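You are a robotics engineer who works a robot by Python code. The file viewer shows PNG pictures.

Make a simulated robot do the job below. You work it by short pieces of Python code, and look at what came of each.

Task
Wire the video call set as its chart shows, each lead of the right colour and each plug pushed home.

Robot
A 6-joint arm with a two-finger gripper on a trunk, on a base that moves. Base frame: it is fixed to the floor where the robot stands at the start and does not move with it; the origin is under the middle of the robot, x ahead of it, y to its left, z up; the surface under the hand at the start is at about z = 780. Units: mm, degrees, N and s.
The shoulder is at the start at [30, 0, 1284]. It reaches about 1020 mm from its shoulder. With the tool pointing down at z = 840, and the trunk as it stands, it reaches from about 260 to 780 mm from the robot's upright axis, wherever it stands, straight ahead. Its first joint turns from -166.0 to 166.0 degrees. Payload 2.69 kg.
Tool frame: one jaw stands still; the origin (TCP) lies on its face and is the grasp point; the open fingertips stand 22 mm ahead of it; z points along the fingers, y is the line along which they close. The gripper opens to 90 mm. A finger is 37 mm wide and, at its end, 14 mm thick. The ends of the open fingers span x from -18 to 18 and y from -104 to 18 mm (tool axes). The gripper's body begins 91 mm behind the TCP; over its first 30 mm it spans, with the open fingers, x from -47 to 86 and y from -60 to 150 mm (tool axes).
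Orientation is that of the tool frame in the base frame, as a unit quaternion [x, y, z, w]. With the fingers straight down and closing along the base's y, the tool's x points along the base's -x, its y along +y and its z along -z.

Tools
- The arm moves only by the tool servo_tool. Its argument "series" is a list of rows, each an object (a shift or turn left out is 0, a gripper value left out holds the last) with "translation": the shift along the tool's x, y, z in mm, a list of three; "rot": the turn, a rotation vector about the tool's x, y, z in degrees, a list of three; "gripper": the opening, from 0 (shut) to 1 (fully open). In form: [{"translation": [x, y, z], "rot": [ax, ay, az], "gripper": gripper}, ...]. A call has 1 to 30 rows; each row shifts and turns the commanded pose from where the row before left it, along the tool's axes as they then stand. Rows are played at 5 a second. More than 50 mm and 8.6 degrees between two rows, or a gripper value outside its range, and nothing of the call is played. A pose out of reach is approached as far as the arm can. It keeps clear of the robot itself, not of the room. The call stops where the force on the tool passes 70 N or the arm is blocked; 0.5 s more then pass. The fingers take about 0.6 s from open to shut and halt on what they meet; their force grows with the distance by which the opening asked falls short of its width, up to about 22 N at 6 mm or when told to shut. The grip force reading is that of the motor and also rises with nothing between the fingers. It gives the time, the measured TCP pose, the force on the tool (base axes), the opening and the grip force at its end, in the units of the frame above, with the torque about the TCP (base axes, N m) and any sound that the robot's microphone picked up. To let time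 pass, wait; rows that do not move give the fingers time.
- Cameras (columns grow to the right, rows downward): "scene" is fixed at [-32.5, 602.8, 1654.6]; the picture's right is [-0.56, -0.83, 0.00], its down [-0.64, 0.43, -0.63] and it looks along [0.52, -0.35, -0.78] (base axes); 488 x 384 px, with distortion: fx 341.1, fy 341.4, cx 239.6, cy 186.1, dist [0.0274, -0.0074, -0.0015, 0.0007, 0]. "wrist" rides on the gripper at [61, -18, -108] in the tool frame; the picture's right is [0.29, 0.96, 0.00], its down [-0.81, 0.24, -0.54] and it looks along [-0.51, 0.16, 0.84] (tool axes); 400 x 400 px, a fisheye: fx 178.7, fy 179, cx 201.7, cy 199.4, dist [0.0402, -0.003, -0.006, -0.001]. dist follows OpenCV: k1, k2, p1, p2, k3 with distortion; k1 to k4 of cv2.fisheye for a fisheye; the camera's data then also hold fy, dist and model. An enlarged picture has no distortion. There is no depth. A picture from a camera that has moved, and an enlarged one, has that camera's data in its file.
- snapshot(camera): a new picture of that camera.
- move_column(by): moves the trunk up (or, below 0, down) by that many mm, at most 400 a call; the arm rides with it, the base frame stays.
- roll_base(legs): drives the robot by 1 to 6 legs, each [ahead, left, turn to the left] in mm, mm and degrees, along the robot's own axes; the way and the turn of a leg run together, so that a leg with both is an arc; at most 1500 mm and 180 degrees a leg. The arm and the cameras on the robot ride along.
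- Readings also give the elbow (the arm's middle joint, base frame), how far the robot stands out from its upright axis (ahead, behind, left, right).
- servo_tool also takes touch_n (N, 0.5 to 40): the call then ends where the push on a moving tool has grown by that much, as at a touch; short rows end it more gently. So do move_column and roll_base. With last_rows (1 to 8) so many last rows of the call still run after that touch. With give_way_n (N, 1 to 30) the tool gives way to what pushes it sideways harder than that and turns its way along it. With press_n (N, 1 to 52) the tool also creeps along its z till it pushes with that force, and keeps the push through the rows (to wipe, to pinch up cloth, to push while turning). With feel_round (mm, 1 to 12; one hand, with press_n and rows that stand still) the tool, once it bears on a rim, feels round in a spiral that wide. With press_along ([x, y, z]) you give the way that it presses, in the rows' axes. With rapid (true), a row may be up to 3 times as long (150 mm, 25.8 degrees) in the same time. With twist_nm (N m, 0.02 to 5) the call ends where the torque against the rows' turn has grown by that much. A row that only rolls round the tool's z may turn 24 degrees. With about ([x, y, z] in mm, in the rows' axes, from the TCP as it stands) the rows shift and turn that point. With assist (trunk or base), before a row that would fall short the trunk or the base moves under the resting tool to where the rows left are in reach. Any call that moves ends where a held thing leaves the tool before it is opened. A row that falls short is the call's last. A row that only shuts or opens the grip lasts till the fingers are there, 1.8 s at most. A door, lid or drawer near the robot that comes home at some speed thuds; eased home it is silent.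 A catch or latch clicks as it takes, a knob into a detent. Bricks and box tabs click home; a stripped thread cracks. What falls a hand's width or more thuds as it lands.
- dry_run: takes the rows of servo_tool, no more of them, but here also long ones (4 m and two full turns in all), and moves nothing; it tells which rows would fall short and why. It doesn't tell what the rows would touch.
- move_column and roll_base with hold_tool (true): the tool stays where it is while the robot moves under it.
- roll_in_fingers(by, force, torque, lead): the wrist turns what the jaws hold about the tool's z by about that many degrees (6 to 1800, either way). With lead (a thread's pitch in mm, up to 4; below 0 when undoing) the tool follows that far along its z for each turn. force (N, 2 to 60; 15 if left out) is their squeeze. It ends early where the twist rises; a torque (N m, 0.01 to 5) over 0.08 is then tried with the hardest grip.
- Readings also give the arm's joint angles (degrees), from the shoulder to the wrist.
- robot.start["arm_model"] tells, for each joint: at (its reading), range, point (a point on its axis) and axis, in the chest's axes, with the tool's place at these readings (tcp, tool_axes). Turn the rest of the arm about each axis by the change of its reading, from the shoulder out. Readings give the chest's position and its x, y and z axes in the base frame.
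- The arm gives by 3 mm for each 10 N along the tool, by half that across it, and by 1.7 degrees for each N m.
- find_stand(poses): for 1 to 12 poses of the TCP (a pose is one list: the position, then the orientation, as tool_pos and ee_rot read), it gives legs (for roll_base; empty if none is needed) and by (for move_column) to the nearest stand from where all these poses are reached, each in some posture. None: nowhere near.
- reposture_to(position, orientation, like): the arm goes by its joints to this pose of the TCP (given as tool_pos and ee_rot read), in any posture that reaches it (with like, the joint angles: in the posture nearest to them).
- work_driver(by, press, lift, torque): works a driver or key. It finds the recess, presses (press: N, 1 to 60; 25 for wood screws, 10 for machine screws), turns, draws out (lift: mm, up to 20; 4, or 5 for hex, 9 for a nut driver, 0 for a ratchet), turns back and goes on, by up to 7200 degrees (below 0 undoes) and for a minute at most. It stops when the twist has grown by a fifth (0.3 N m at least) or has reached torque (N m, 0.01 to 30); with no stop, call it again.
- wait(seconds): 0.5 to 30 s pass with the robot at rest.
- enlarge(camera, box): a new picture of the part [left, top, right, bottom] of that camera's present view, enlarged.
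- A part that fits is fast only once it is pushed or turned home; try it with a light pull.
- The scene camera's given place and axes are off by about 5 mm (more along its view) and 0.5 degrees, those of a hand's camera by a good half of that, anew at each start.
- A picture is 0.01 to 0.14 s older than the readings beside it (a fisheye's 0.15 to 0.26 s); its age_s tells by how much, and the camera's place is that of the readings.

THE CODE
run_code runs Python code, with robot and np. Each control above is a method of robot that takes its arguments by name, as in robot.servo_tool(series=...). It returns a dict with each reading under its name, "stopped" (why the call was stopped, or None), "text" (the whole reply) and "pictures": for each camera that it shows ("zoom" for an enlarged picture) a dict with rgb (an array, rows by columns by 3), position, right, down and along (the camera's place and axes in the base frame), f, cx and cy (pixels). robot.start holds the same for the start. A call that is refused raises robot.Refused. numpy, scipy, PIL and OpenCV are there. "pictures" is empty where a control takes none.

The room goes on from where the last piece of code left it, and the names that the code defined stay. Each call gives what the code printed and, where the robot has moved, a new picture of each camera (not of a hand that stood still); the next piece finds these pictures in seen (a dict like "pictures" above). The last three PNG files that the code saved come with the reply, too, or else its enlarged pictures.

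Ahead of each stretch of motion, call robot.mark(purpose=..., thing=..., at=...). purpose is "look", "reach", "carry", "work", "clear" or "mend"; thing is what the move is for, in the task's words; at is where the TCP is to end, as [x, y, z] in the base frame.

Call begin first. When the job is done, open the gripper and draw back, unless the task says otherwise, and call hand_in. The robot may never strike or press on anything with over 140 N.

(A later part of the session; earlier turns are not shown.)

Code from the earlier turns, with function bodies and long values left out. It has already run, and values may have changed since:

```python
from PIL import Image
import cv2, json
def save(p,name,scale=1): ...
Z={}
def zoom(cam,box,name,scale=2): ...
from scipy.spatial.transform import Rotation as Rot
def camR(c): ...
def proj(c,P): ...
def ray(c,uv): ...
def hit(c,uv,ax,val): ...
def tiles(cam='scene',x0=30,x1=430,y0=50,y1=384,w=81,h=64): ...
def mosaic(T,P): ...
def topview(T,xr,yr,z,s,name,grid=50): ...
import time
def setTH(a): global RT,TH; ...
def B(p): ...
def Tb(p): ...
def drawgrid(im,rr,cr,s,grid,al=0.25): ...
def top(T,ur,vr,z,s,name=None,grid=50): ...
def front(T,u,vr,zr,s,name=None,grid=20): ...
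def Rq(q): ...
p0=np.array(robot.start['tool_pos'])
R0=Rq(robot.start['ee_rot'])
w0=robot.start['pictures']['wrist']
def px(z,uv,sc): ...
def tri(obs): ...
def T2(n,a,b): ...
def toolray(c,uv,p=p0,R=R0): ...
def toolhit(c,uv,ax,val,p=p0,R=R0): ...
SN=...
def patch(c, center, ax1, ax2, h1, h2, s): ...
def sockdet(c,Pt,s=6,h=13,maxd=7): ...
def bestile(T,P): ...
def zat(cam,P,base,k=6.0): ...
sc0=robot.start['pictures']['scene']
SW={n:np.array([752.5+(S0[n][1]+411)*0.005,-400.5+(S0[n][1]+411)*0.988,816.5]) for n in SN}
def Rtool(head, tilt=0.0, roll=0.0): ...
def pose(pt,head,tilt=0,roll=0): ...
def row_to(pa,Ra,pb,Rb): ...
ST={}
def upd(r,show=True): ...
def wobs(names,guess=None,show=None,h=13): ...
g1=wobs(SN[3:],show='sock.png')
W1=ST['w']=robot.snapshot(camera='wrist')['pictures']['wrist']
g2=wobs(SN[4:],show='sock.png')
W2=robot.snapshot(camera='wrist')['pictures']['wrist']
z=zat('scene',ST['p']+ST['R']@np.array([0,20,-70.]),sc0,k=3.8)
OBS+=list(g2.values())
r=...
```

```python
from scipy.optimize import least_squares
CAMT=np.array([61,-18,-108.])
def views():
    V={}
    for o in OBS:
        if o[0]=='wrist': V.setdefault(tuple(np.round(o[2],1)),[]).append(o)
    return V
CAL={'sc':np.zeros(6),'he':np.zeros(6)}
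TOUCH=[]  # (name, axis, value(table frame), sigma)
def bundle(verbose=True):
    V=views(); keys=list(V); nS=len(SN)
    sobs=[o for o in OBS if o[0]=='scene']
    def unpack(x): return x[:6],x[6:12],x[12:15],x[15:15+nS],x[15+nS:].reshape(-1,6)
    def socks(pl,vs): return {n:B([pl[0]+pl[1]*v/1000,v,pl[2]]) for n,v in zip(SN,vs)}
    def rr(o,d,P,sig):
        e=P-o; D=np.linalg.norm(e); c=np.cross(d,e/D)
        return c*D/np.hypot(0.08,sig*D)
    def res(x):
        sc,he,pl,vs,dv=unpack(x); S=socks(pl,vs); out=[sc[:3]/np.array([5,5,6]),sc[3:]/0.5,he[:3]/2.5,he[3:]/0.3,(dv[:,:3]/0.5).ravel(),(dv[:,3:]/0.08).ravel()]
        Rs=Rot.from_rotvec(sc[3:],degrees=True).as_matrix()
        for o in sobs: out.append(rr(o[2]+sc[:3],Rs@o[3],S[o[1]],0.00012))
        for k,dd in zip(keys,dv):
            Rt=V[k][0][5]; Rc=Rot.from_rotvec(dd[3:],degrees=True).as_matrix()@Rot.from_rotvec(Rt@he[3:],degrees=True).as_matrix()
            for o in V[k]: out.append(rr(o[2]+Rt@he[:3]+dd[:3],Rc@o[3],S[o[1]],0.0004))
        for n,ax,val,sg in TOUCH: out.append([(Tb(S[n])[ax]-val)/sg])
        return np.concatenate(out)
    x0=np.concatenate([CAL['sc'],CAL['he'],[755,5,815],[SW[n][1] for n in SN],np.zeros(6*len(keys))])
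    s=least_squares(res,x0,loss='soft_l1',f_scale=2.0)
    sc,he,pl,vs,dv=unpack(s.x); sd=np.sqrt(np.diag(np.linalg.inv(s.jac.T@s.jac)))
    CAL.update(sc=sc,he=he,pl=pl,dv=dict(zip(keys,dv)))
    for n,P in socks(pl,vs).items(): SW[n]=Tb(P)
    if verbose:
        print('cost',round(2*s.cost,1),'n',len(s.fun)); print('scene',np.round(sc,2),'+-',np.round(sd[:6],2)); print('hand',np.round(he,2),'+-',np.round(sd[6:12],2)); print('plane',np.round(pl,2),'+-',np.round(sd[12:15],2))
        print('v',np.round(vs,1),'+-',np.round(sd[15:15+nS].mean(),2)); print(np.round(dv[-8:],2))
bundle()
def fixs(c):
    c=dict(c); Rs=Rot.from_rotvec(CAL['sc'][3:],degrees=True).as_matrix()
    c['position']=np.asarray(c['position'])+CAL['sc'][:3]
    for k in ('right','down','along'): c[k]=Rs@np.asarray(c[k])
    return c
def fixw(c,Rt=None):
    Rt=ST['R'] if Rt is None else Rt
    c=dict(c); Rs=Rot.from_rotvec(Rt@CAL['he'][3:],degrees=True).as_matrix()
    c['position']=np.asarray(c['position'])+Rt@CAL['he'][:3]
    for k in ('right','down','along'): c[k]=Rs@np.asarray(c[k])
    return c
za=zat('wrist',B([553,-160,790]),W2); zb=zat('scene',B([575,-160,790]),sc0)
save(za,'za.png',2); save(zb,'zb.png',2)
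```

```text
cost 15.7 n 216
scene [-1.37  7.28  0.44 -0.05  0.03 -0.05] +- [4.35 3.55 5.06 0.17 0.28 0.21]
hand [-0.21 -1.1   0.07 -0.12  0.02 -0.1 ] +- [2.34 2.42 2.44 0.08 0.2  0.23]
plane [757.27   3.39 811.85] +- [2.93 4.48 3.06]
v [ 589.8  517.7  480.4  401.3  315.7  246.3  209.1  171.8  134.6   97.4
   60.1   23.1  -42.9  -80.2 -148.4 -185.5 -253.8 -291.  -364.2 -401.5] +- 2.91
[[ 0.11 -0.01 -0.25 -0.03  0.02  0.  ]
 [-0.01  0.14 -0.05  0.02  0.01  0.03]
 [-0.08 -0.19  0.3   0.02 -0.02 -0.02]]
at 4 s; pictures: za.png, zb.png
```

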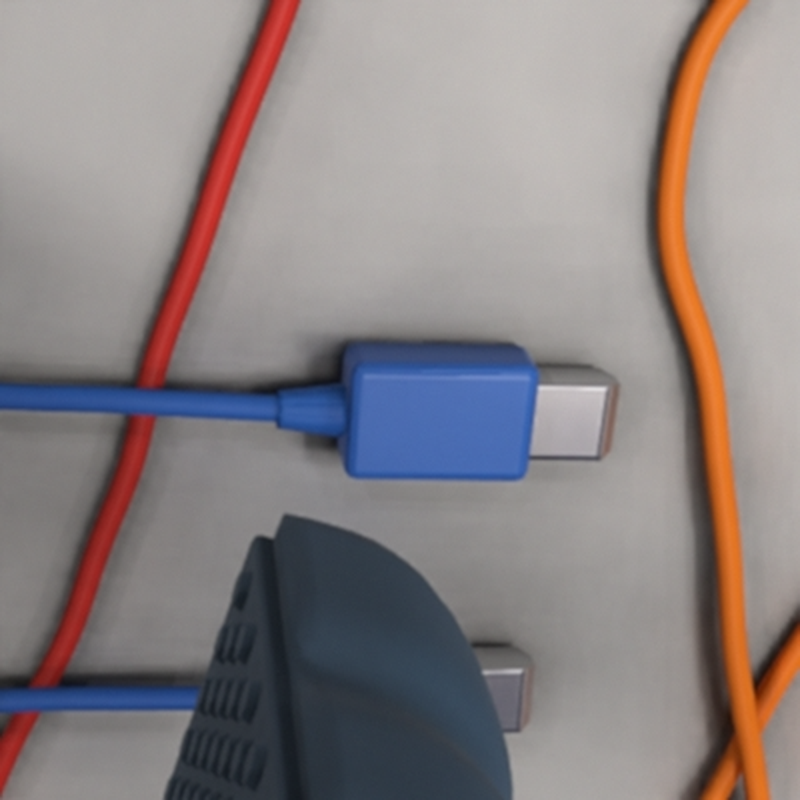

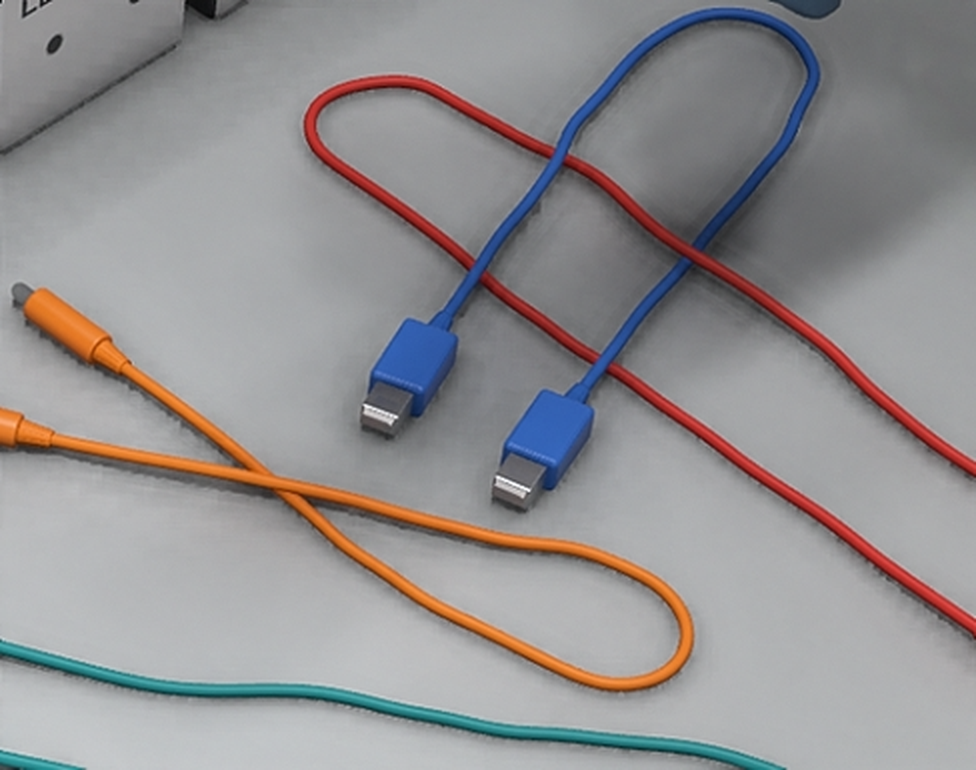

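```python
PT={'lan':dict(L=26,W=17,H=14,tl=13,tw=11.7,th=8,rnd=0),'usb':dict(L=26,W=18,H=10,tl=10,tw=12,th=4.5,rnd=0),'hdmi':dict(L=26,W=19,H=10,tl=10,tw=14,th=4.5,rnd=0),
    'dc':dict(L=27,W=12,H=12,tl=10,tw=5.5,th=5.5,rnd=1),'jack':dict(L=27,W=11,H=11,tl=14,tw=3.5,th=3.5,rnd=1)}
KIND=dict(blue='lan',yellow='lan',white='usb',teal='usb',black='hdmi',red='dc',orange='dc',green='jack',pink='jack',purple='jack')
HUE=dict(blue=218,yellow=52,teal=180,red=0,orange=27,green=130,pink=342,purple=272)
_a=np.linspace(0,2*np.pi,24,endpoint=False)
def ring(x,w,h): return np.stack([np.full(24,x),w/2*np.cos(_a),h/2*np.sin(_a)],1)
def boxv(x0,x1,w,h,c=1.2):
    out=[]
    ds=np.array([[1,0,0],[0,1,0],[0,0,1],[.707,.707,0],[.707,0,.707],[0,.707,.707],[.577,.577,.577]])
    for sx,x in((-1,x0),(1,x1)):
        for sy in(-1,1):
            for sz in(-1,1):
                out.append(np.array([x-sx*c,sy*(w/2-c),sz*(h/2-c)])+c*ds*np.array([sx,sy,sz]))
    return np.vstack(out)
def parts(d):
    L=d['L']
    body=np.vstack([ring(0,d['W'],d['W']),ring(-L,d['W'],d['W'])]) if d['rnd'] else boxv(-L,0,d['W'],d['H'])
    rel=np.vstack([ring(-L,7.6,7.6),ring(-L-10,5.4,5.4)])
    cab=np.vstack([ring(-L-10,4,4),ring(-L-22,4,4)])
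    ch=1.5 if not d['rnd'] else d['tw']*0.3
    if d['rnd']: tip=np.vstack([ring(0,d['tw'],d['tw']),ring(d['tl']-ch,d['tw'],d['tw']),ring(d['tl'],d['tw']-2*ch,d['tw']-2*ch)])
    else: tip=np.vstack([boxv(0,d['tl']-ch,d['tw'],d['th'],0.01),boxv(0,d['tl'],d['tw']-2*ch,d['th']-2*ch,0.01)])
    return body,rel,cab,tip
from scipy.spatial import ConvexHull
def sdf(uv,XY):
    e=ConvexHull(uv).equations; return (XY@e[:,:2].T+e[:,2]).max(1)
def cmask(rgb,col):
    f=rgb.astype(np.float32)
    if col in HUE:
        hsv=cv2.cvtColor(f/255,cv2.COLOR_RGB2HSV); dh=np.abs((hsv[...,0]-HUE[col]+180)%360-180)
        ch=(f.max(2)-f.min(2))/(f.max(2)+25)
        return ch*np.clip((32-dh)/12,0,1)
    return f.mean(2)/255
def plugR(h,pitch=0,roll=0): return RT@Rot.from_euler('ZYX',[h,pitch,roll],degrees=True).as_matrix()
def fitplug(cams,col,x0,free=('u','v','h'),dims=None,show=None,ign=None,sig=None):
    d=dict(PT[KIND[col]]); d.update(dims or {})
    par=dict(u=x0[0],v=x0[1],z=x0[2],h=x0[3],pitch=0,roll=0,L=d['L'],W=d['W'],H=d['H'])
    if len(x0)>4: par['pitch']=x0[4]
    def model(par):
        dd=dict(d); dd.update(L=par['L'],W=par['W'],H=par['H'])
        R=plugR(par['h'],par['pitch'],par['roll']); o=B([par['u'],par['v'],par['z']])
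        return [p@R.T+o for p in parts(dd)]
    for blur in (1.5,0.6,0.3):
        data=[]; ps=model(par)
        for ci,c in enumerate(cams):
            sc_=c['f']/np.linalg.norm(ps[0].mean(0)-c['position']); H_,W_=c['rgb'].shape[:2]
            st=max(1,int(sc_/2.5)); uv=proj(c,ps[0])
            m=(7 if blur>1 else 3)*sc_
            X,Y=np.meshgrid(np.arange(max(0,int(uv[:,0].min()-m)),min(W_,int(uv[:,0].max()+m)),st),np.arange(max(0,int(uv[:,1].min()-m)),min(H_,int(uv[:,1].max()+m)),st))
            XY=np.stack([X.ravel(),Y.ravel()],1); s0=sdf(uv,XY); M=cmask(c['rgb'],col)
            mv=M[XY[:,1],XY[:,0]]
            if col in HUE:
                lv=np.percentile(mv[s0<0],70); M=np.clip((M/lv-0.25)/0.5,0,1)
            elif col=='black':
                lo=np.percentile(mv[s0<0],50); hi=np.percentile(mv[s0>0],60); M=np.clip(((hi-M)/(hi-lo)-0.45)/0.4,0,1)
            else:
                hi=np.percentile(mv[s0<0],75); lo=np.percentile(mv[s0>0],60); M=np.clip(((M-lo)/(hi-lo)-0.25)/0.5,0,1)
            M=cv2.GaussianBlur(M,(0,0),blur*sc_)
            keep=s0<m
            if blur<1: keep&=sdf(proj(c,ps[3]),XY)>0.6*sc_
            if ign is not None and ign[ci] is not None: keep&=~ign[ci][XY[:,1],XY[:,0]]
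            XY=XY[keep]; data.append((c,XY.astype(float),M[XY[:,1],XY[:,0]],blur*sc_*0.6+0.3))
        fr=[k for k in free if blur<1 or k in 'uvh']
        def res(x):
            p=dict(par); p.update(zip(fr,x)); ps=model(p); out=[]
            for c,XY,M,s in data:
                sd=np.minimum.reduce([sdf(proj(c,q),XY) for q in ps[:3]])
                out.append(1/(1+np.exp(np.clip(sd/s,-30,30)))-M)
            return np.concatenate(out)
        s=least_squares(res,[par[k] for k in fr],loss='soft_l1',f_scale=0.3,diff_step=None,x_scale=1.0,max_nfev=25)
        par.update(zip(fr,s.x))
    par['rms']=float(np.sqrt(np.mean(s.fun**2)))
    if show:
        ps=model(par); ims=[]
        for c in cams:
            cen=proj(c,ps[0].mean(0)); sc_=c['f']/np.linalg.norm(ps[0].mean(0)-c['position']); k=7.5/sc_
            A=np.array([[k,0,225-k*cen[0]],[0,k,225-k*cen[1]]]); im=cv2.warpAffine(np.ascontiguousarray(c['rgb']).astype(np.uint8),A,(450,450),flags=cv2.INTER_CUBIC)
            for q in (ps[0],ps[1],ps[3]):
                uv=proj(c,q); uv=uv[ConvexHull(uv).vertices]@A[:,:2].T+A[:,2]
                cv2.polylines(im,[np.round(uv*16).astype(np.int32)],True,(255,0,255) if col not in('pink','purple','red') else (0,255,0),1,cv2.LINE_AA,4)
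            ims.append(im)
        par['im']=np.hstack(ims)
        if isinstance(show,str): Image.fromarray(par['im']).save(show)
    print(col,{k:round(float(v),2) for k,v in par.items() if k in free or k=='rms'})
    return par
t=time.time()
pb=fitplug([fixw(za),fixs(zb)],'blue',[550,-140,789,103],free=('u','v','h','z','L','W','H'),show='fit.png'); print(time.time()-t)
```

```text
blue {'u': 547.72, 'v': -139.65, 'z': 784.18, 'h': 106.06, 'L': 27.48, 'W': 17.24, 'H': 13.35, 'rms': 0.06}
2.23897385597229
at 4 s; pictures: fit.png
```

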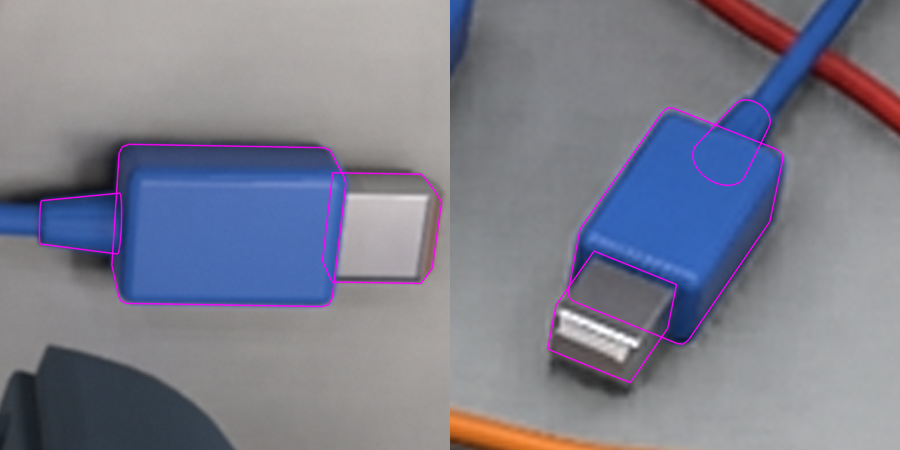

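```python
PT['lan'].update(L=27.6,W=17.1,H=13.4)
for k in ('usb','hdmi'): PT[k]['L']=27.6
CMD={'p':ST['p'].copy(),'R':ST['R'].copy(),'g':1.0,'h':0.2}
def rows_from(ps,Rs,gs):
    rows=[]; pa,Ra=CMD['p'],CMD['R']
    for p,R,g in zip(ps,Rs,gs):
        rw=row_to(pa,Ra,p,R)
        if g is not None: rw['gripper']=float(np.clip(g,0,1))
        rows.append(rw); pa,Ra=p,R
    return rows
def plan(wps,g=None,gspan=(0.1,0.7),vmax=44,wmax=8.0,rad=35,acc=3.0,vend=None):
    # wps: list of (point in table frame, heading[, tilt, roll]); corners are rounded; heading is unwrapped
    cur=np.r_[Tb(CMD['p']),CMD['h'],CMD.get('tilt',0),CMD.get('roll',0)]
    K=[cur]+[np.r_[w[0],w[1],(w[2] if len(w)>2 else 0),(w[3] if len(w)>3 else 0)].astype(float) for w in wps]
    cost=lambda d: np.maximum(np.linalg.norm(d[...,:3],axis=-1)/vmax,np.linalg.norm(d[...,3:],axis=-1)/wmax)
    pts=[K[0]]
    for i in range(1,len(K)-1):
        a,b,c=K[i-1],K[i],K[i+1]
        fa=min(0.5,rad/vmax/max(cost(b-a),1e-6)); fc=min(0.5,rad/vmax/max(cost(c-b),1e-6))
        A=b+(a-b)*fa; C=b+(c-b)*fc
        for t in np.linspace(0,1,12): pts.append((1-t)**2*A+2*t*(1-t)*b+t*t*C)
    pts.append(K[-1]); pts=np.array(pts)
    s=np.r_[0,np.cumsum(cost(np.diff(pts,axis=0))+1e-9)]; Ltot=s[-1]
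    for n in range(1,200):
        t=np.arange(n)+0.5; w=np.minimum(1,np.minimum((t+0.3)/acc,(n-t+0.1)/acc))
        if w.sum()>=Ltot: break
    ss=np.cumsum(w)/w.sum()*Ltot
    Q=np.stack([np.interp(ss,s,pts[:,j]) for j in range(6)],1)
    ps=[B(q[:3]) for q in Q]; Rs=[Rtool(q[3],q[4],q[5]) for q in Q]
    if g is None: gs=[None]*n
    else: gs=[CMD['g']+(g-CMD['g'])*float(np.clip(((i+1)/n-gspan[0])/(gspan[1]-gspan[0]),0,1)) for i in range(n)]
    return ps,Rs,gs,Q
def go(wps,g=None,dry=True,still=0,kw={},**k):
    ps,Rs,gs,Q=plan(wps,g,**k); rows=rows_from(ps,Rs,gs)+[{} for _ in range(still)]
    if dry and len(rows)<=30:
        t=robot.dry_run(series=rows)['text']
        if 'every row is in reach' not in t: print('DRY:',t); return None
    for i in range(0,len(rows),30):
        r=robot.servo_tool(series=rows[i:i+30],**kw)
        if r['stopped']: break
    upd(r)
    if g is not None: CMD['g']=g
    if r['stopped']: CMD['p']=ST['p'].copy()
    else: CMD.update(p=ps[-1],R=Rs[-1],h=Q[-1][3],tilt=Q[-1][4],roll=Q[-1][5])
    return r
ZT=778.5
def grasp_pt(par,col,back=21.5,gap=1.5,dz=1.5):
    h=np.radians(par['h']); e=np.array([np.cos(h),np.sin(h),0]); n=np.array([-np.sin(h),np.cos(h),0])
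    p=np.array([par['u'],par['v'],ZT+22+dz])-e*back+n*(PT[KIND[col]]['W']/2+gap); return p
gp=grasp_pt(pb,'blue'); print(gp)
robot.mark(purpose='reach',thing='blue lead, first plug',at=[float(x) for x in B(gp)])
r=go([(gp+[0,0,40],pb['h'])],g=30/90); print(r['text'])
g3=wobs(SN[4:],show='sock.png')
z=zat('scene',ST['p']+ST['R']@np.array([0,0,-30.]),sc0,k=5); Z['g3']=z; P3=(ST['p'].copy(),ST['R'].copy()); save(z,'g3.png',2.5)
W3=robot.snapshot(camera='wrist')['pictures']['wrist']
za=zat('wrist',B([pb['u'],pb['v']-10,785]),W3,k=4); save(za,'za.png',2.5)
```

```text
[ 544.01271712 -163.09492634  802.        ]
t=8.3 tcp(T) [ 541.6 -162.7  839.9] yaw/pitch/roll [ 1.0616e+02  2.5000e-01 -3.0000e-02] F(T) [ 0.9 -0.2  0.6] M [ 0.01  0.02 -0.03] w 30.1 gf 0.0 stop None
clock: 8.3
tool_pos: [560.0, -78.4, 839.9]
ee_rot: [0.843, -0.538, 0.002, 0.001]
wrist_force: [0.9, -0.1, 0.6]
wrist_torque: [0.01, 0.02, -0.03]
width: 30.1
finger_force: 0.0
joint angles: [19.6, 39.8, 0.0, 120.5, -0.7, 19.4, -124.8]
elbow: [397.0, -47.9, 1421.8]
joints allow a turn about the tool's z of: [290.0, -50.0]
trunk travel left (down, up): [-202.0, 338.0]
robot x, y, heading: [82.6, 1.3, 8.8]
stands out: [524.0, 270.0, 270.0, 270.0]
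chest position: [86.7, 1.1, 1132.9]
chest axes: [[0.9877, 0.1563, -0.0028], [-0.1563, 0.9877, 0.0009], [0.0029, -0.0004, 1.0]]
at 8 s; pictures: scene, wrist, sock.png, g3.png, za.png
```

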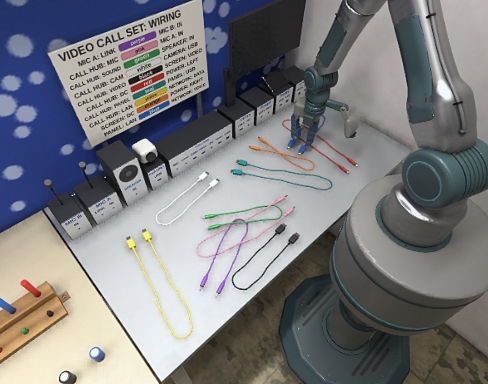

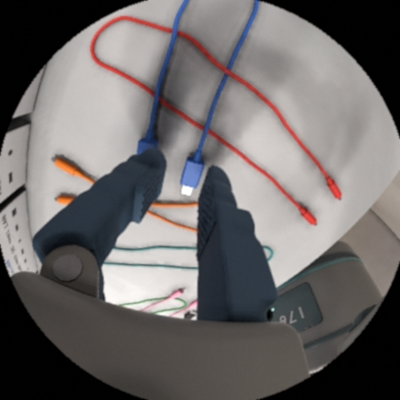

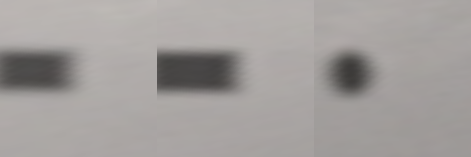

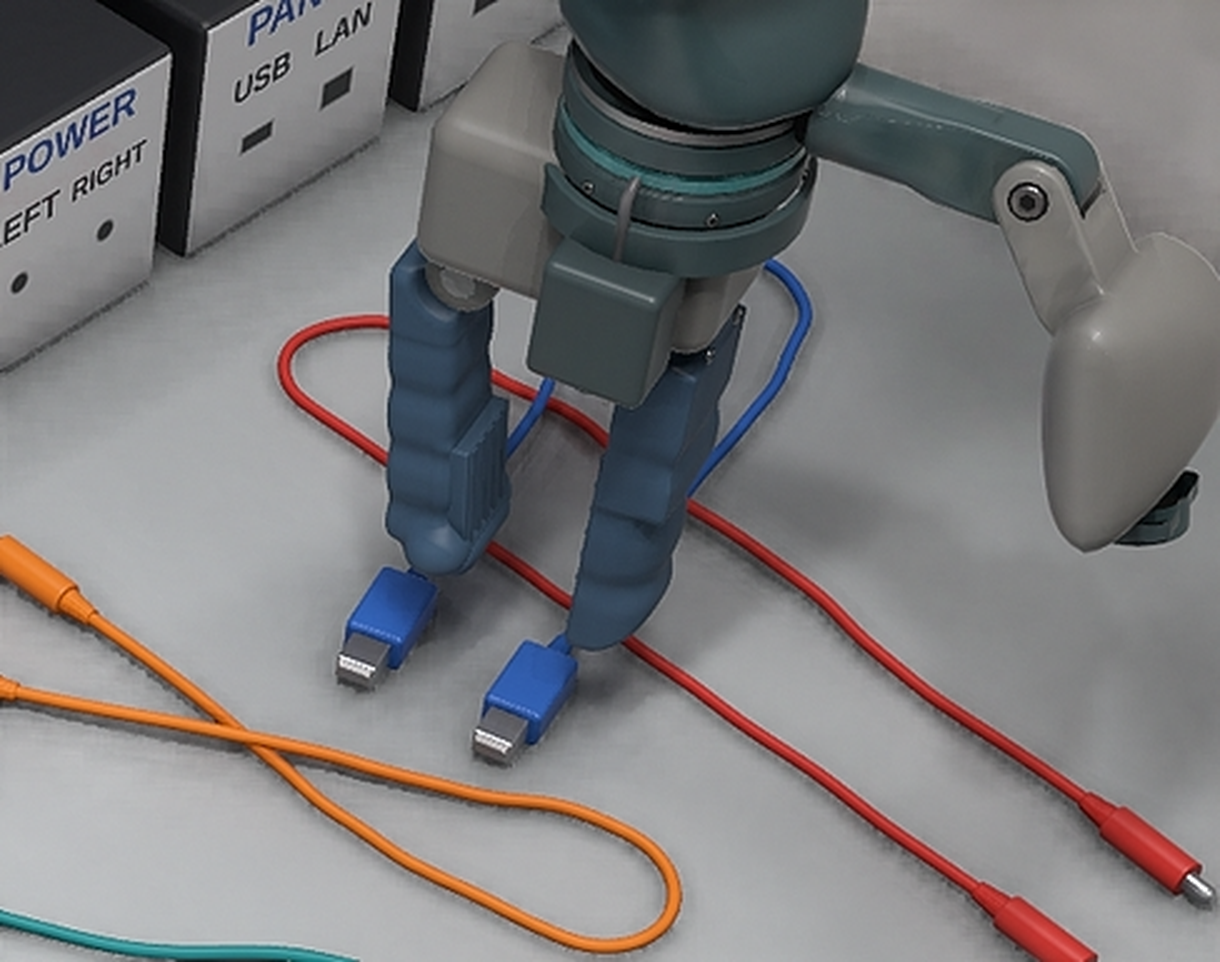

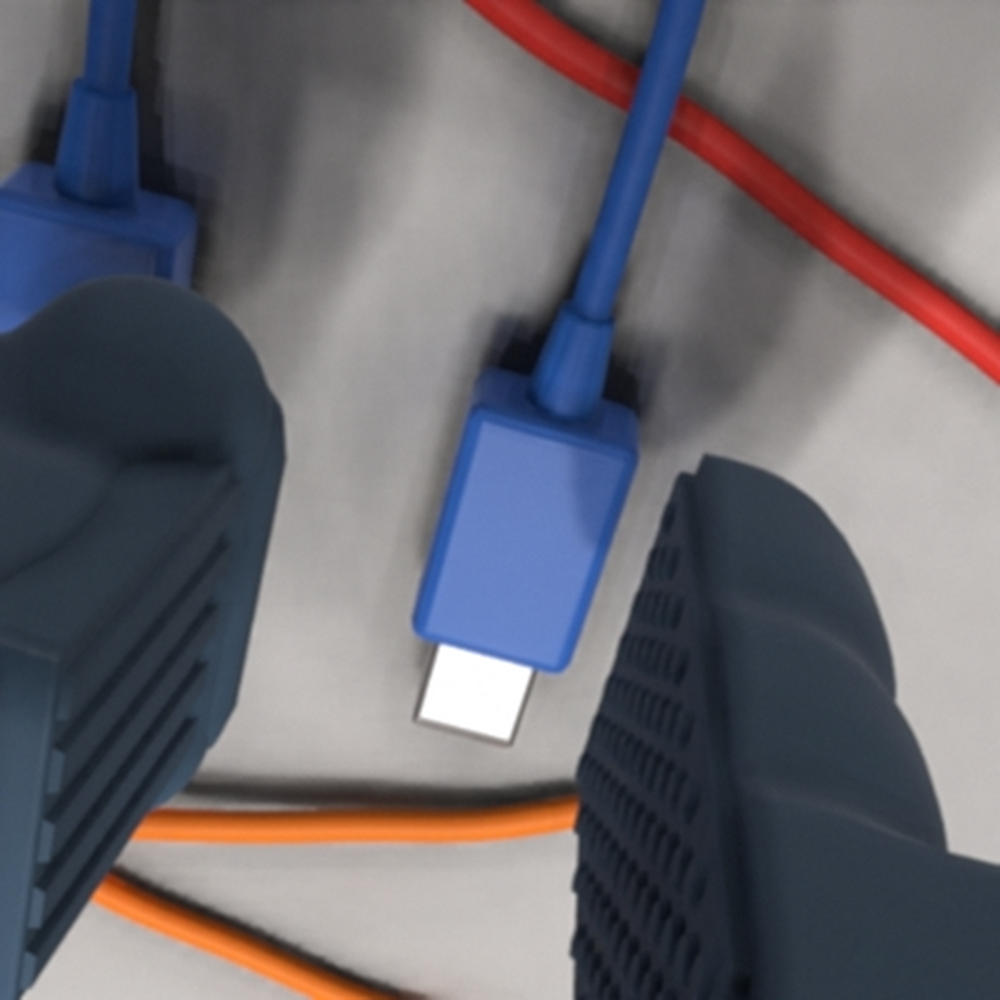

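```python
za3=za
zs=zat('scene',ST['p']+ST['R']@np.array([0,-15,10.]),sc0,k=9); Z['g3b']=zs; save(zs,'g3b.png',2.5)
p3=fitplug([fixw(za3)],'blue',[pb['u'],pb['v'],pb['z'],pb['h']],free=('u','v','h','z'),show='fit.png')
p3b=fitplug([fixw(za3),fixs(zb)],'blue',[pb['u'],pb['v'],pb['z'],pb['h']],free=('u','v','h','z'),show='fit.png')
print(Tb(W3['position']), ST['R'].T@(W3['position']-ST['p']))
zw=robot.enlarge(camera='wrist',box=[90,130,250,290])['pictures']['zoom']; Z['f3']=zw; save(zw,'f3.png',2.5)
```

```text
blue {'u': 544.77, 'v': -139.58, 'z': 790.13, 'h': 105.38, 'rms': 0.07}
blue {'u': 544.83, 'v': -139.57, 'z': 790.45, 'h': 105.47, 'rms': 0.15}
[ 577.53672189 -216.17276626  949.4       ] [  61.88235253  -19.72288136 -109.21667637]
at 8 s; pictures: g3b.png, fit.png, f3.png
```

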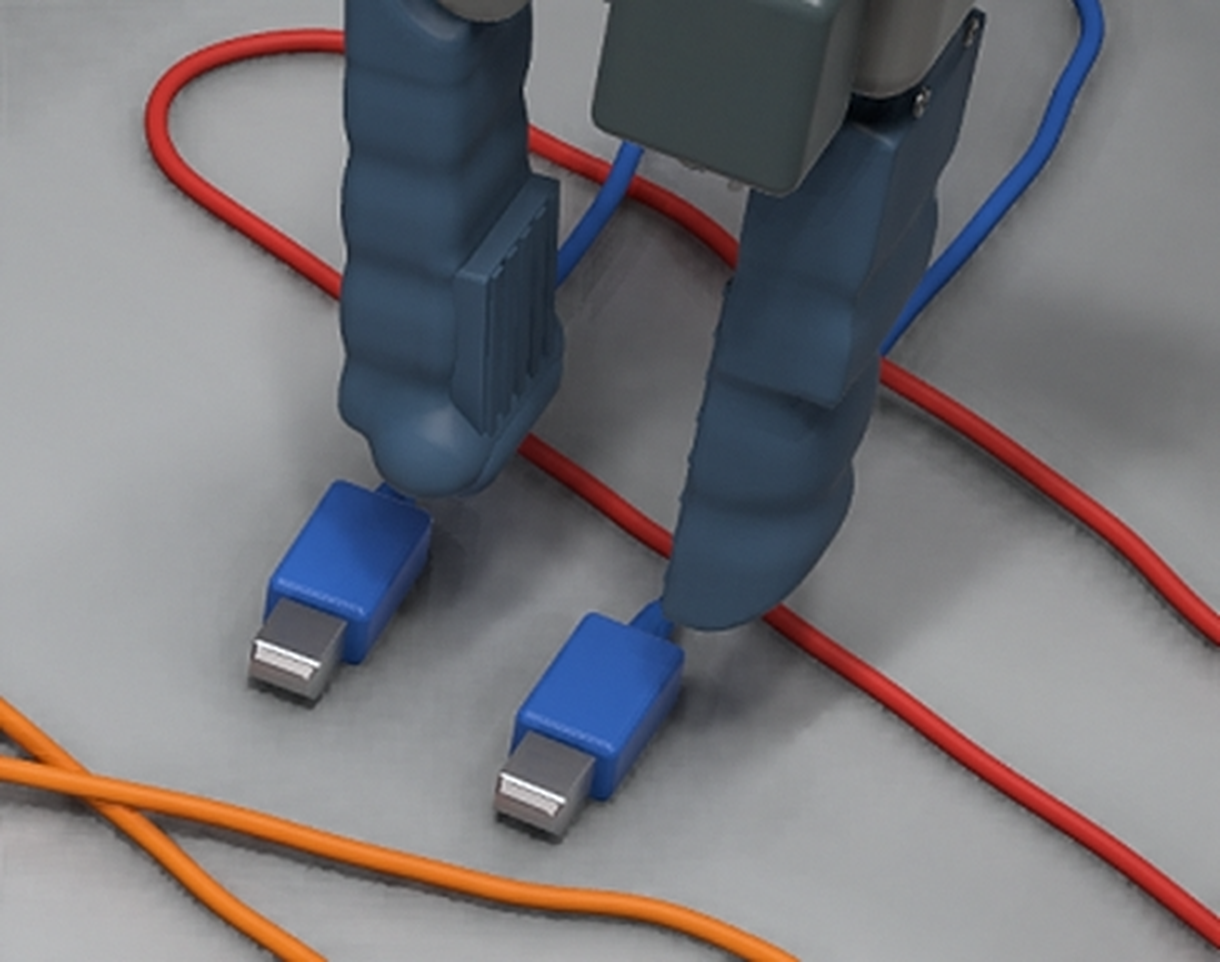

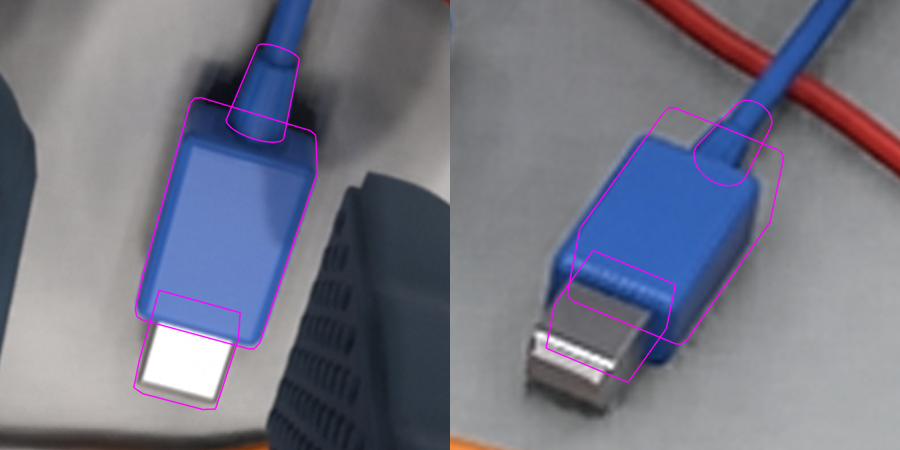

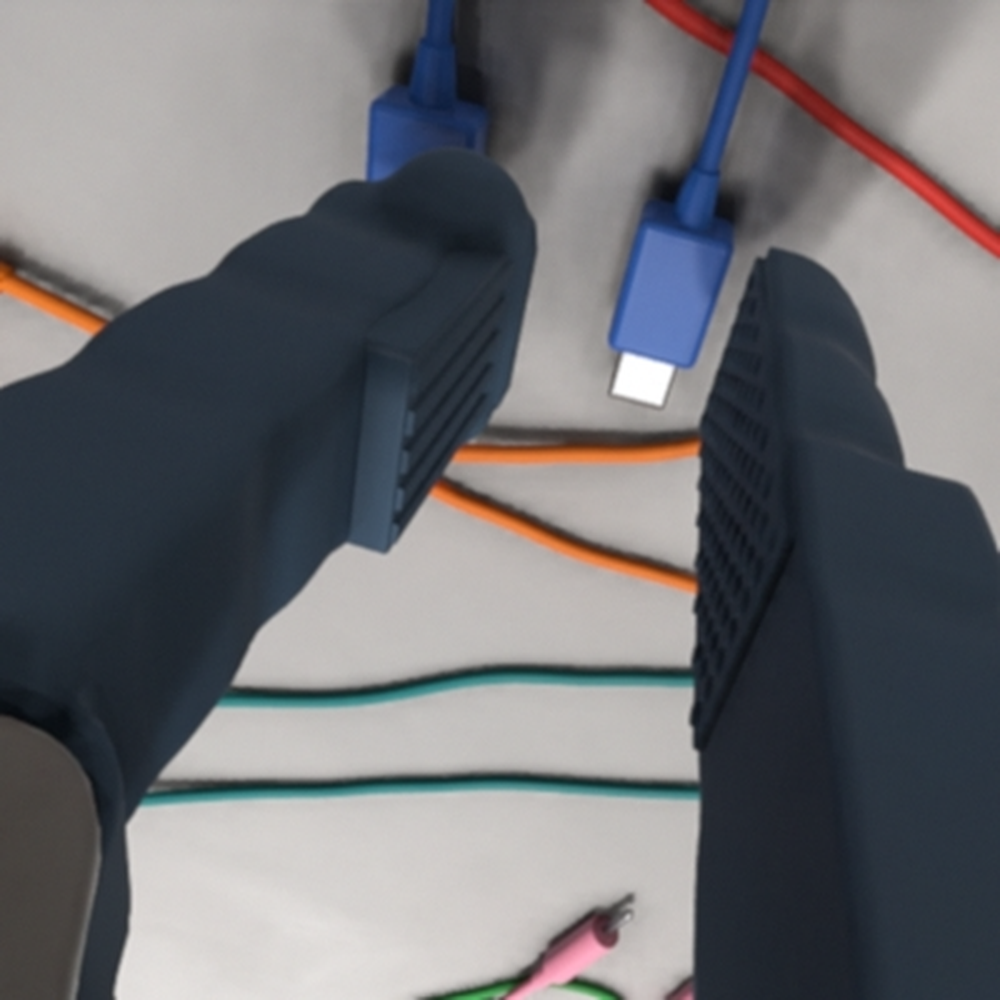

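```python
cw=fixw(Z['f3']); cs=fixs(Z['g3b'])
pc=W3['position']-ST['R']@CAMT   # TCP as the camera's pose gives it
def TT(n,a,b):
    P,e=tri([(cs,px(0,a,2.5)),(cw,px(0,b,2.5))]); print(n,np.round(ST['R'].T@(P-pc),1),e)
TT('pad top -x',(487,283),(388,550))
TT('pad top +x',(558,181),(407,357))
TT('pad top back -x',(458,275),(350,540))
TT('pad low -x',(487,432),(497,403))
for n,uv,ax,val in [('fix tip -x',(665,612),1,0),('fix tip',(710,630),0,-15),('fix tip',(710,630),0,-18),('mv bottom',(432,498),0,-12),('mv bottom',(432,498),0,-8),('mv outer',(372,450),0,-12),('mv outer',(340,405),0,-15),('mv in',(490,480),1,-30),('mv in',(560,372),1,-30),('fix out',(853,490),0,15),('fix step',(835,405),0,-16),('fix in',(727,283),1,0)]:
    print(n,np.round(toolhit(cs,px(0,uv,2.5),ax,val,pc,ST['R']),1))
for n,uv,ax,val in [('fix tip +x',(770,250),1,0),('fix pad',(760,259),1,-0.5),('fix pad top+x',(790,545),1,0),('fix pad top-x',(700,748),1,0),('fix tip -x',(700,440),1,0),('mv in',(535,222),1,-30),('mv in',(510,385),1,-30),('mv bottom',(460,148),0,14),('mv bottom',(460,148),0,18)]:
    print(n,np.round(toolhit(cw,px(0,uv,2.5),ax,val,pc,ST['R']),1))
p3=fitplug([fixw(za3)],'blue',[pb['u'],pb['v'],785.5,pb['h']],free=('u','v','h','L','W','H'),show='fit.png')
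```

```text
pad top -x [-16.5 -36.7 -26.6] [array([2. , 1.1]), array([-3.2,  0.1])]
pad top +x [ 10.  -37.2 -27. ] [array([1.7, 0.9]), array([-3.2, -0.2])]
pad top back -x [-16.7 -41.3 -26.1] [array([2.2, 1.4]), array([-3.7,  0.1])]
pad low -x [-13.9 -32.1   4.6] [array([5. , 2.2]), array([-6.1, -0.1])]
fix tip -x [-15.7   0.   24.6]
fix tip [-15.    7.4  25.3]
fix tip [-18.    8.3  22.3]
mv bottom [-12.  -41.9  23.8]
mv bottom [ -8.  -43.3  27.7]
mv outer [-12.  -53.1  18.9]
mv outer [-15.  -58.4   9.5]
mv in [-21.3 -30.    6.6]
mv in [  3.5 -30.    3.6]
fix out [15.  16.7 15.3]
fix step [-16.   19.3 -28.5]
fix in [-18.8   0.  -46. ]
fix tip +x [20.5  0.   3.1]
fix pad [18.2 -0.5  5.2]
fix pad top+x [ 17.1   0.  -51.6]
fix pad top-x [ -8.8   0.  -51.5]
fix tip -x [-12.2   0.    6.2]
mv in [ 13.8 -30.    7.3]
mv in [-19.3 -30.   19.5]
mv bottom [ 14.  -44.4  26.4]
mv bottom [ 18.  -42.2  14.9]
blue {'u': 544.03, 'v': -138.01, 'h': 105.26, 'L': 27.39, 'W': 17.57, 'H': 15.15, 'rms': 0.07}
at 8 s; pictures: fit.png
```

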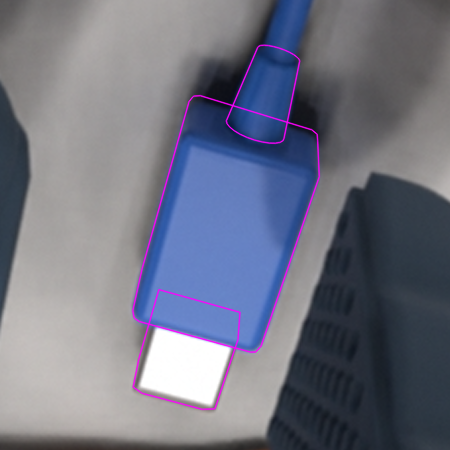

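```python
PT['lan'].update(L=27.6,W=17.5,H=14.2)
CAL['he'][1]=-2.2
p3=fitplug([fixw(za3)],'blue',[544,-138,785.3,105.3])
gp=grasp_pt(p3,'blue',back=22)
d=gp-Tb(pc); print(d)
c=Tb(CMD['p']); tgt=c+[d[0],d[1],0]
ps,Rs,gs,Q=plan([([tgt[0],tgt[1],c[2]-14],p3['h']),([tgt[0],tgt[1],c[2]-33],p3['h'])],vmax=20,acc=2)
r=go([([tgt[0],tgt[1],c[2]-14],p3['h']),([tgt[0],tgt[1],c[2]-33],p3['h'])],vmax=20,acc=2,rad=10)
r=upd(robot.servo_tool(series=[{'translation':[0,0,1.0]}]*14,touch_n=3)); print(r['text'])
def wcam():
    ST['w']=robot.snapshot(camera='wrist')['pictures']['wrist']; ST['pc']=ST['w']['position']-ST['R']@CAMT; return ST['w']
wcam(); print(Tb(ST['pc']))
z=zat('scene',ST['p']+ST['R']@np.array([0,-15,10.]),sc0,k=9); save(z,'s.png',2)
za=zat('wrist',ST['p']+ST['R']@np.array([-8,-10,15.]),ST['w'],k=4); save(za,'za.png',2)
```

```text
blue {'u': 545.0, 'v': -137.5, 'h': 105.18, 'rms': 0.07}
[ -2.57947238   1.62715556 -39.1213913 ]
t=9.6 tcp(T) [ 540.3 -162.3  809.3] yaw/pitch/roll [105.33   0.12   0.19] F(T) [ 0.9  0.7 -0.1] M [ 0.    0.01 -0.01] w 30.1 gf 0.1 stop None
t=11.4 tcp(T) [ 540.  -160.7  805.1] yaw/pitch/roll [ 1.0533e+02  1.0000e-01 -6.0000e-02] F(T) [-1.6 -0.5  1.5] M [-0.02 -0.04 -0.04] w 29.9 gf 0.1 stop stopped in row 6: the force on the tool changed by as much as was asked; the commanded pose now lies on the row's line, as far along as the tool got
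clock: 11.4
tool_pos: [558.2, -76.7, 805.1]
ee_rot: [0.839, -0.544, 0.001, 0.0]
wrist_force: [-1.5, -0.7, 1.5]
wrist_torque: [-0.01, -0.04, -0.04]
width: 29.9
finger_force: 0.1
joint angles: [19.6, 44.6, 0.0, 119.8, -0.4, 15.3, -124.3]
elbow: [421.5, -51.3, 1394.5]
joints allow a turn about the tool's z of: [290.0, -50.0]
trunk travel left (down, up): [-203.0, 337.0]
robot x, y, heading: [82.6, 1.3, 8.8]
stands out: [522.0, 270.0, 270.0, 270.0]
chest position: [86.8, 1.0, 1132.8]
chest axes: [[0.9877, 0.1563, -0.0029], [-0.1563, 0.9877, 0.001], [0.003, -0.0005, 1.0]]
stopped in row 6: the force on the tool changed by as much as was asked; the commanded pose now lies on the row's line, as far along as the tool got
[ 541.9895689  -162.20880556  802.07825671]
at 12 s; pictures: scene, wrist, s.png, za.png
```

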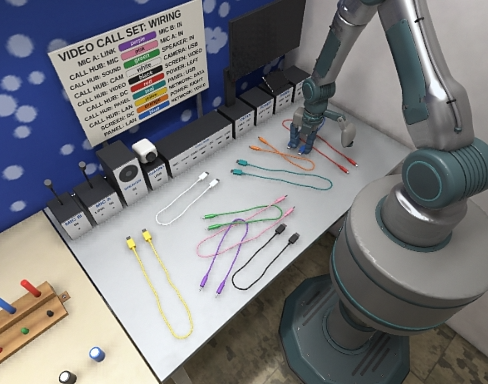

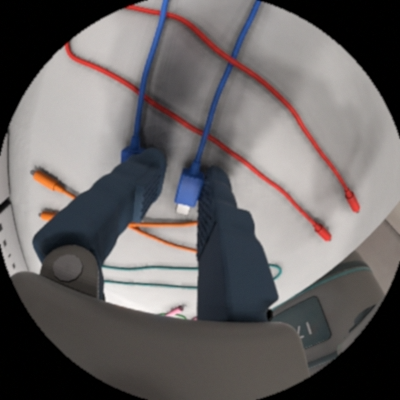

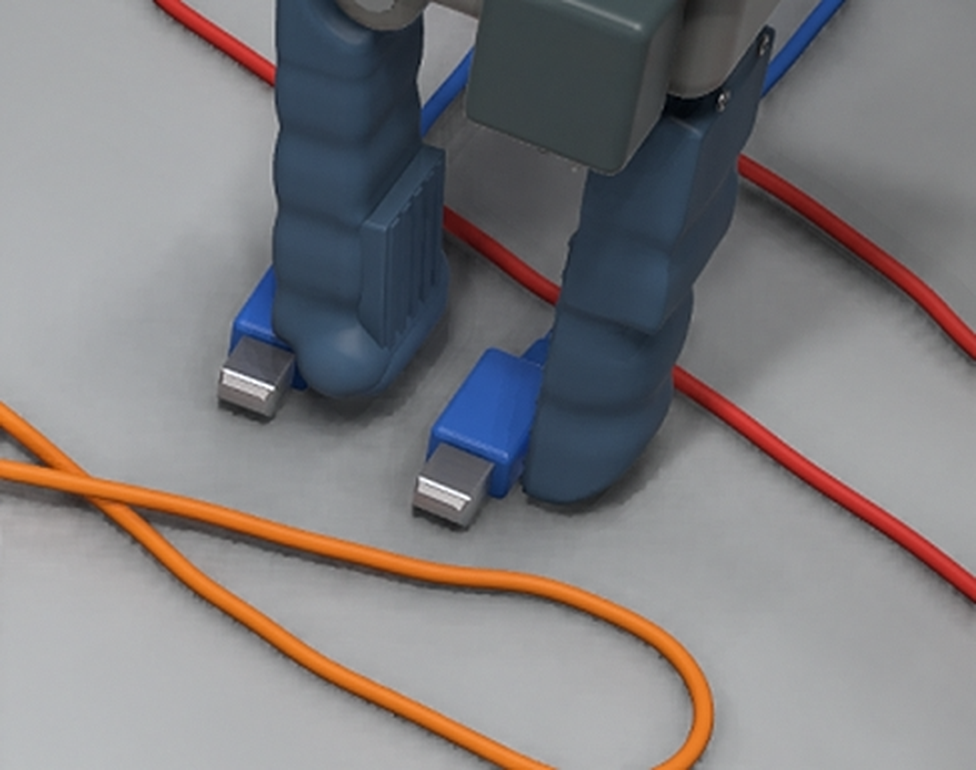

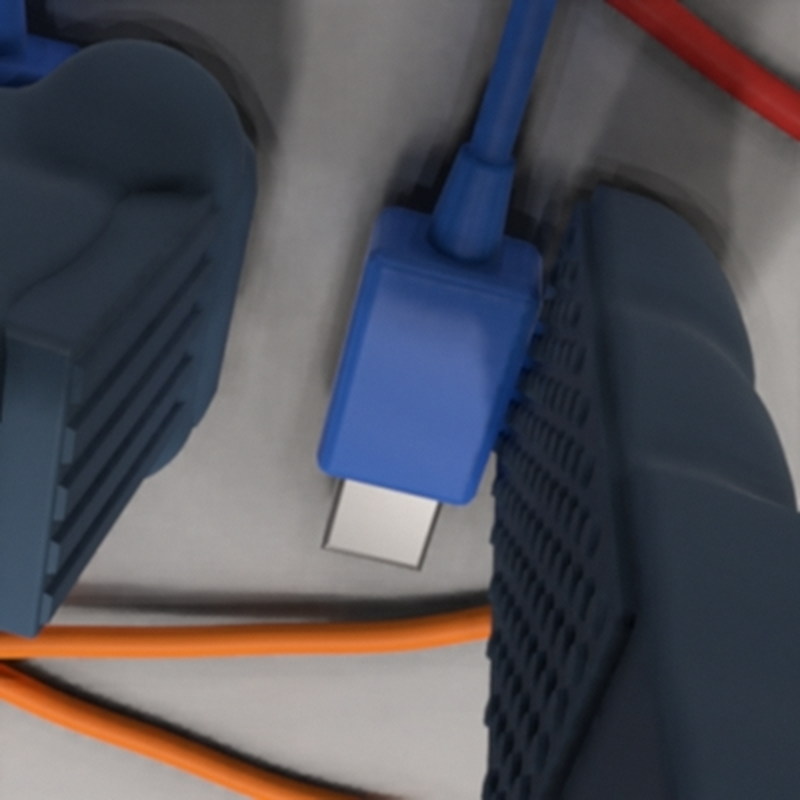

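```python
za4=za
p4=fitplug([fixw(za4)],'blue',[545,-137.5,785.3,105.2],free=('u','v','h','z'),show='fit.png')
def intool(par,pc=None): return ST['R'].T@(B([par['u'],par['v'],par['z']])-(ST['pc'] if pc is None else pc))
print(intool(p4), ST['R'].T@(B([p3['u'],p3['v'],p3['z']])-ST['pc']))
ps_=fitplug([fixs(z)],'blue',[547,-139.6,784.2,105.2]); ps0=fitplug([fixs(zb)],'blue',[547,-139.6,784.2,105.2])
print(robot.wait(seconds=0.6)['text'][:250])
```

```text
blue {'u': 546.2, 'v': -141.68, 'z': 790.59, 'h': 105.56, 'rms': 0.23}
[-18.70083756  -9.475623    11.46671568] [-23.06423132  -9.42425051  16.74983798]
blue {'u': 546.59, 'v': -138.71, 'h': 106.58, 'rms': 0.21}
blue {'u': 547.37, 'v': -139.2, 'h': 106.28, 'rms': 0.11}
clock: 12.1
tool_pos: [558.3, -76.6, 805.1]
ee_rot: [0.839, -0.544, 0.0, 0.001]
wrist_force: [0.2, -1.3, 1.8]
mean force: [0.02, -0.4, 1.27]
wrist_torque: [0.01, -0.03, -0.06]
width: 29.9
finger_force: 0.1
joint angles: [19.6, 44.6, 0.0, 119.8, -0.5,
at 12 s; pictures: scene, wrist, fit.png
```

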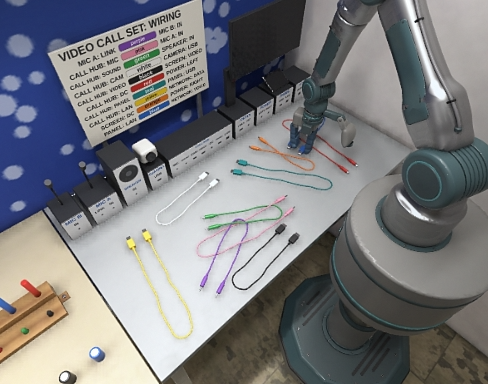

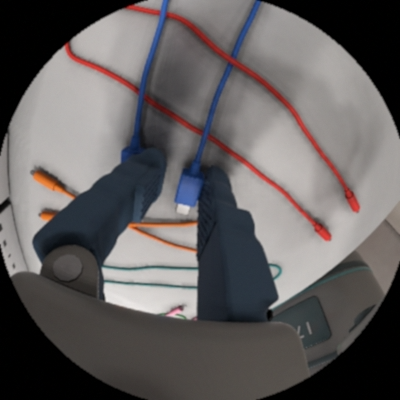

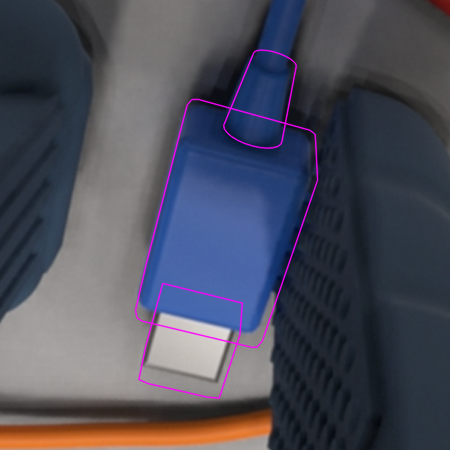

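```python
def cmask(rgb,col):
    f=rgb.astype(np.float32)
    if col=='blue':
        return np.clip((f[...,2]-f[...,1])/(f[...,2]+15)-0.13,0,0.22)
    if col=='teal':
        return np.clip((f[...,1]-f[...,0])/(f[...,1]+25),0,1)*np.clip((0.16-(f[...,2]-f[...,1])/(f[...,2]+5))/0.08,0,1)
    if col in HUE:
        hsv=cv2.cvtColor(f/255,cv2.COLOR_RGB2HSV); dh=np.abs((hsv[...,0]-HUE[col]+180)%360-180)
        ch=(f.max(2)-f.min(2))/(f.max(2)+25)
        return ch*np.clip((32-dh)/12,0,1)
    return f.mean(2)/255
p4=fitplug([fixw(za4)],'blue',[545,-137.5,785.3,105.2],free=('u','v','h','z'),show=True); print(intool(p4))
CMD['p']=B([tgt[0],tgt[1],804.0])
r=upd(robot.servo_tool(series=[{'gripper':0.0}])); CMD['g']=0
wcam(); print(Tb(ST['pc']))
z=zat('scene',ST['p']+ST['R']@np.array([0,-15,10.]),sc0,k=9); save(z,'s.png',2)
za=zat('wrist',ST['p']+ST['R']@np.array([-8,-10,15.]),ST['w'],k=4); save(za,'za.png',2)
p5=fitplug([fixw(za)],'blue',[545,-137.5,785.3,105.2],free=('u','v','h','z'),show=True); print(intool(p5))
Image.fromarray(np.hstack([p4['im'],p5['im']])).save('fit.png')
```

```text
blue {'u': 545.76, 'v': -140.09, 'z': 786.75, 'h': 105.17, 'rms': 0.18}
[-20.35927096  -9.46519054  15.30671449]
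t=13.0 tcp(T) [ 540.1 -160.6  804.7] yaw/pitch/roll [1.0533e+02 6.0000e-02 1.0000e-01] F(T) [-0.2 -1.   0.3] M [ 0.03  0.05 -0.04] w 0.0 gf 17.0 stop None
[ 541.98097437 -162.2719258   801.66404689]
blue {'u': 568.27, 'v': -150.41, 'z': 806.49, 'h': 66.99, 'rms': 0.37}
[ -4.47926504 -28.48331274  -4.88277539]
at 13 s; pictures: scene, wrist, s.png, za.png, fit.png
```

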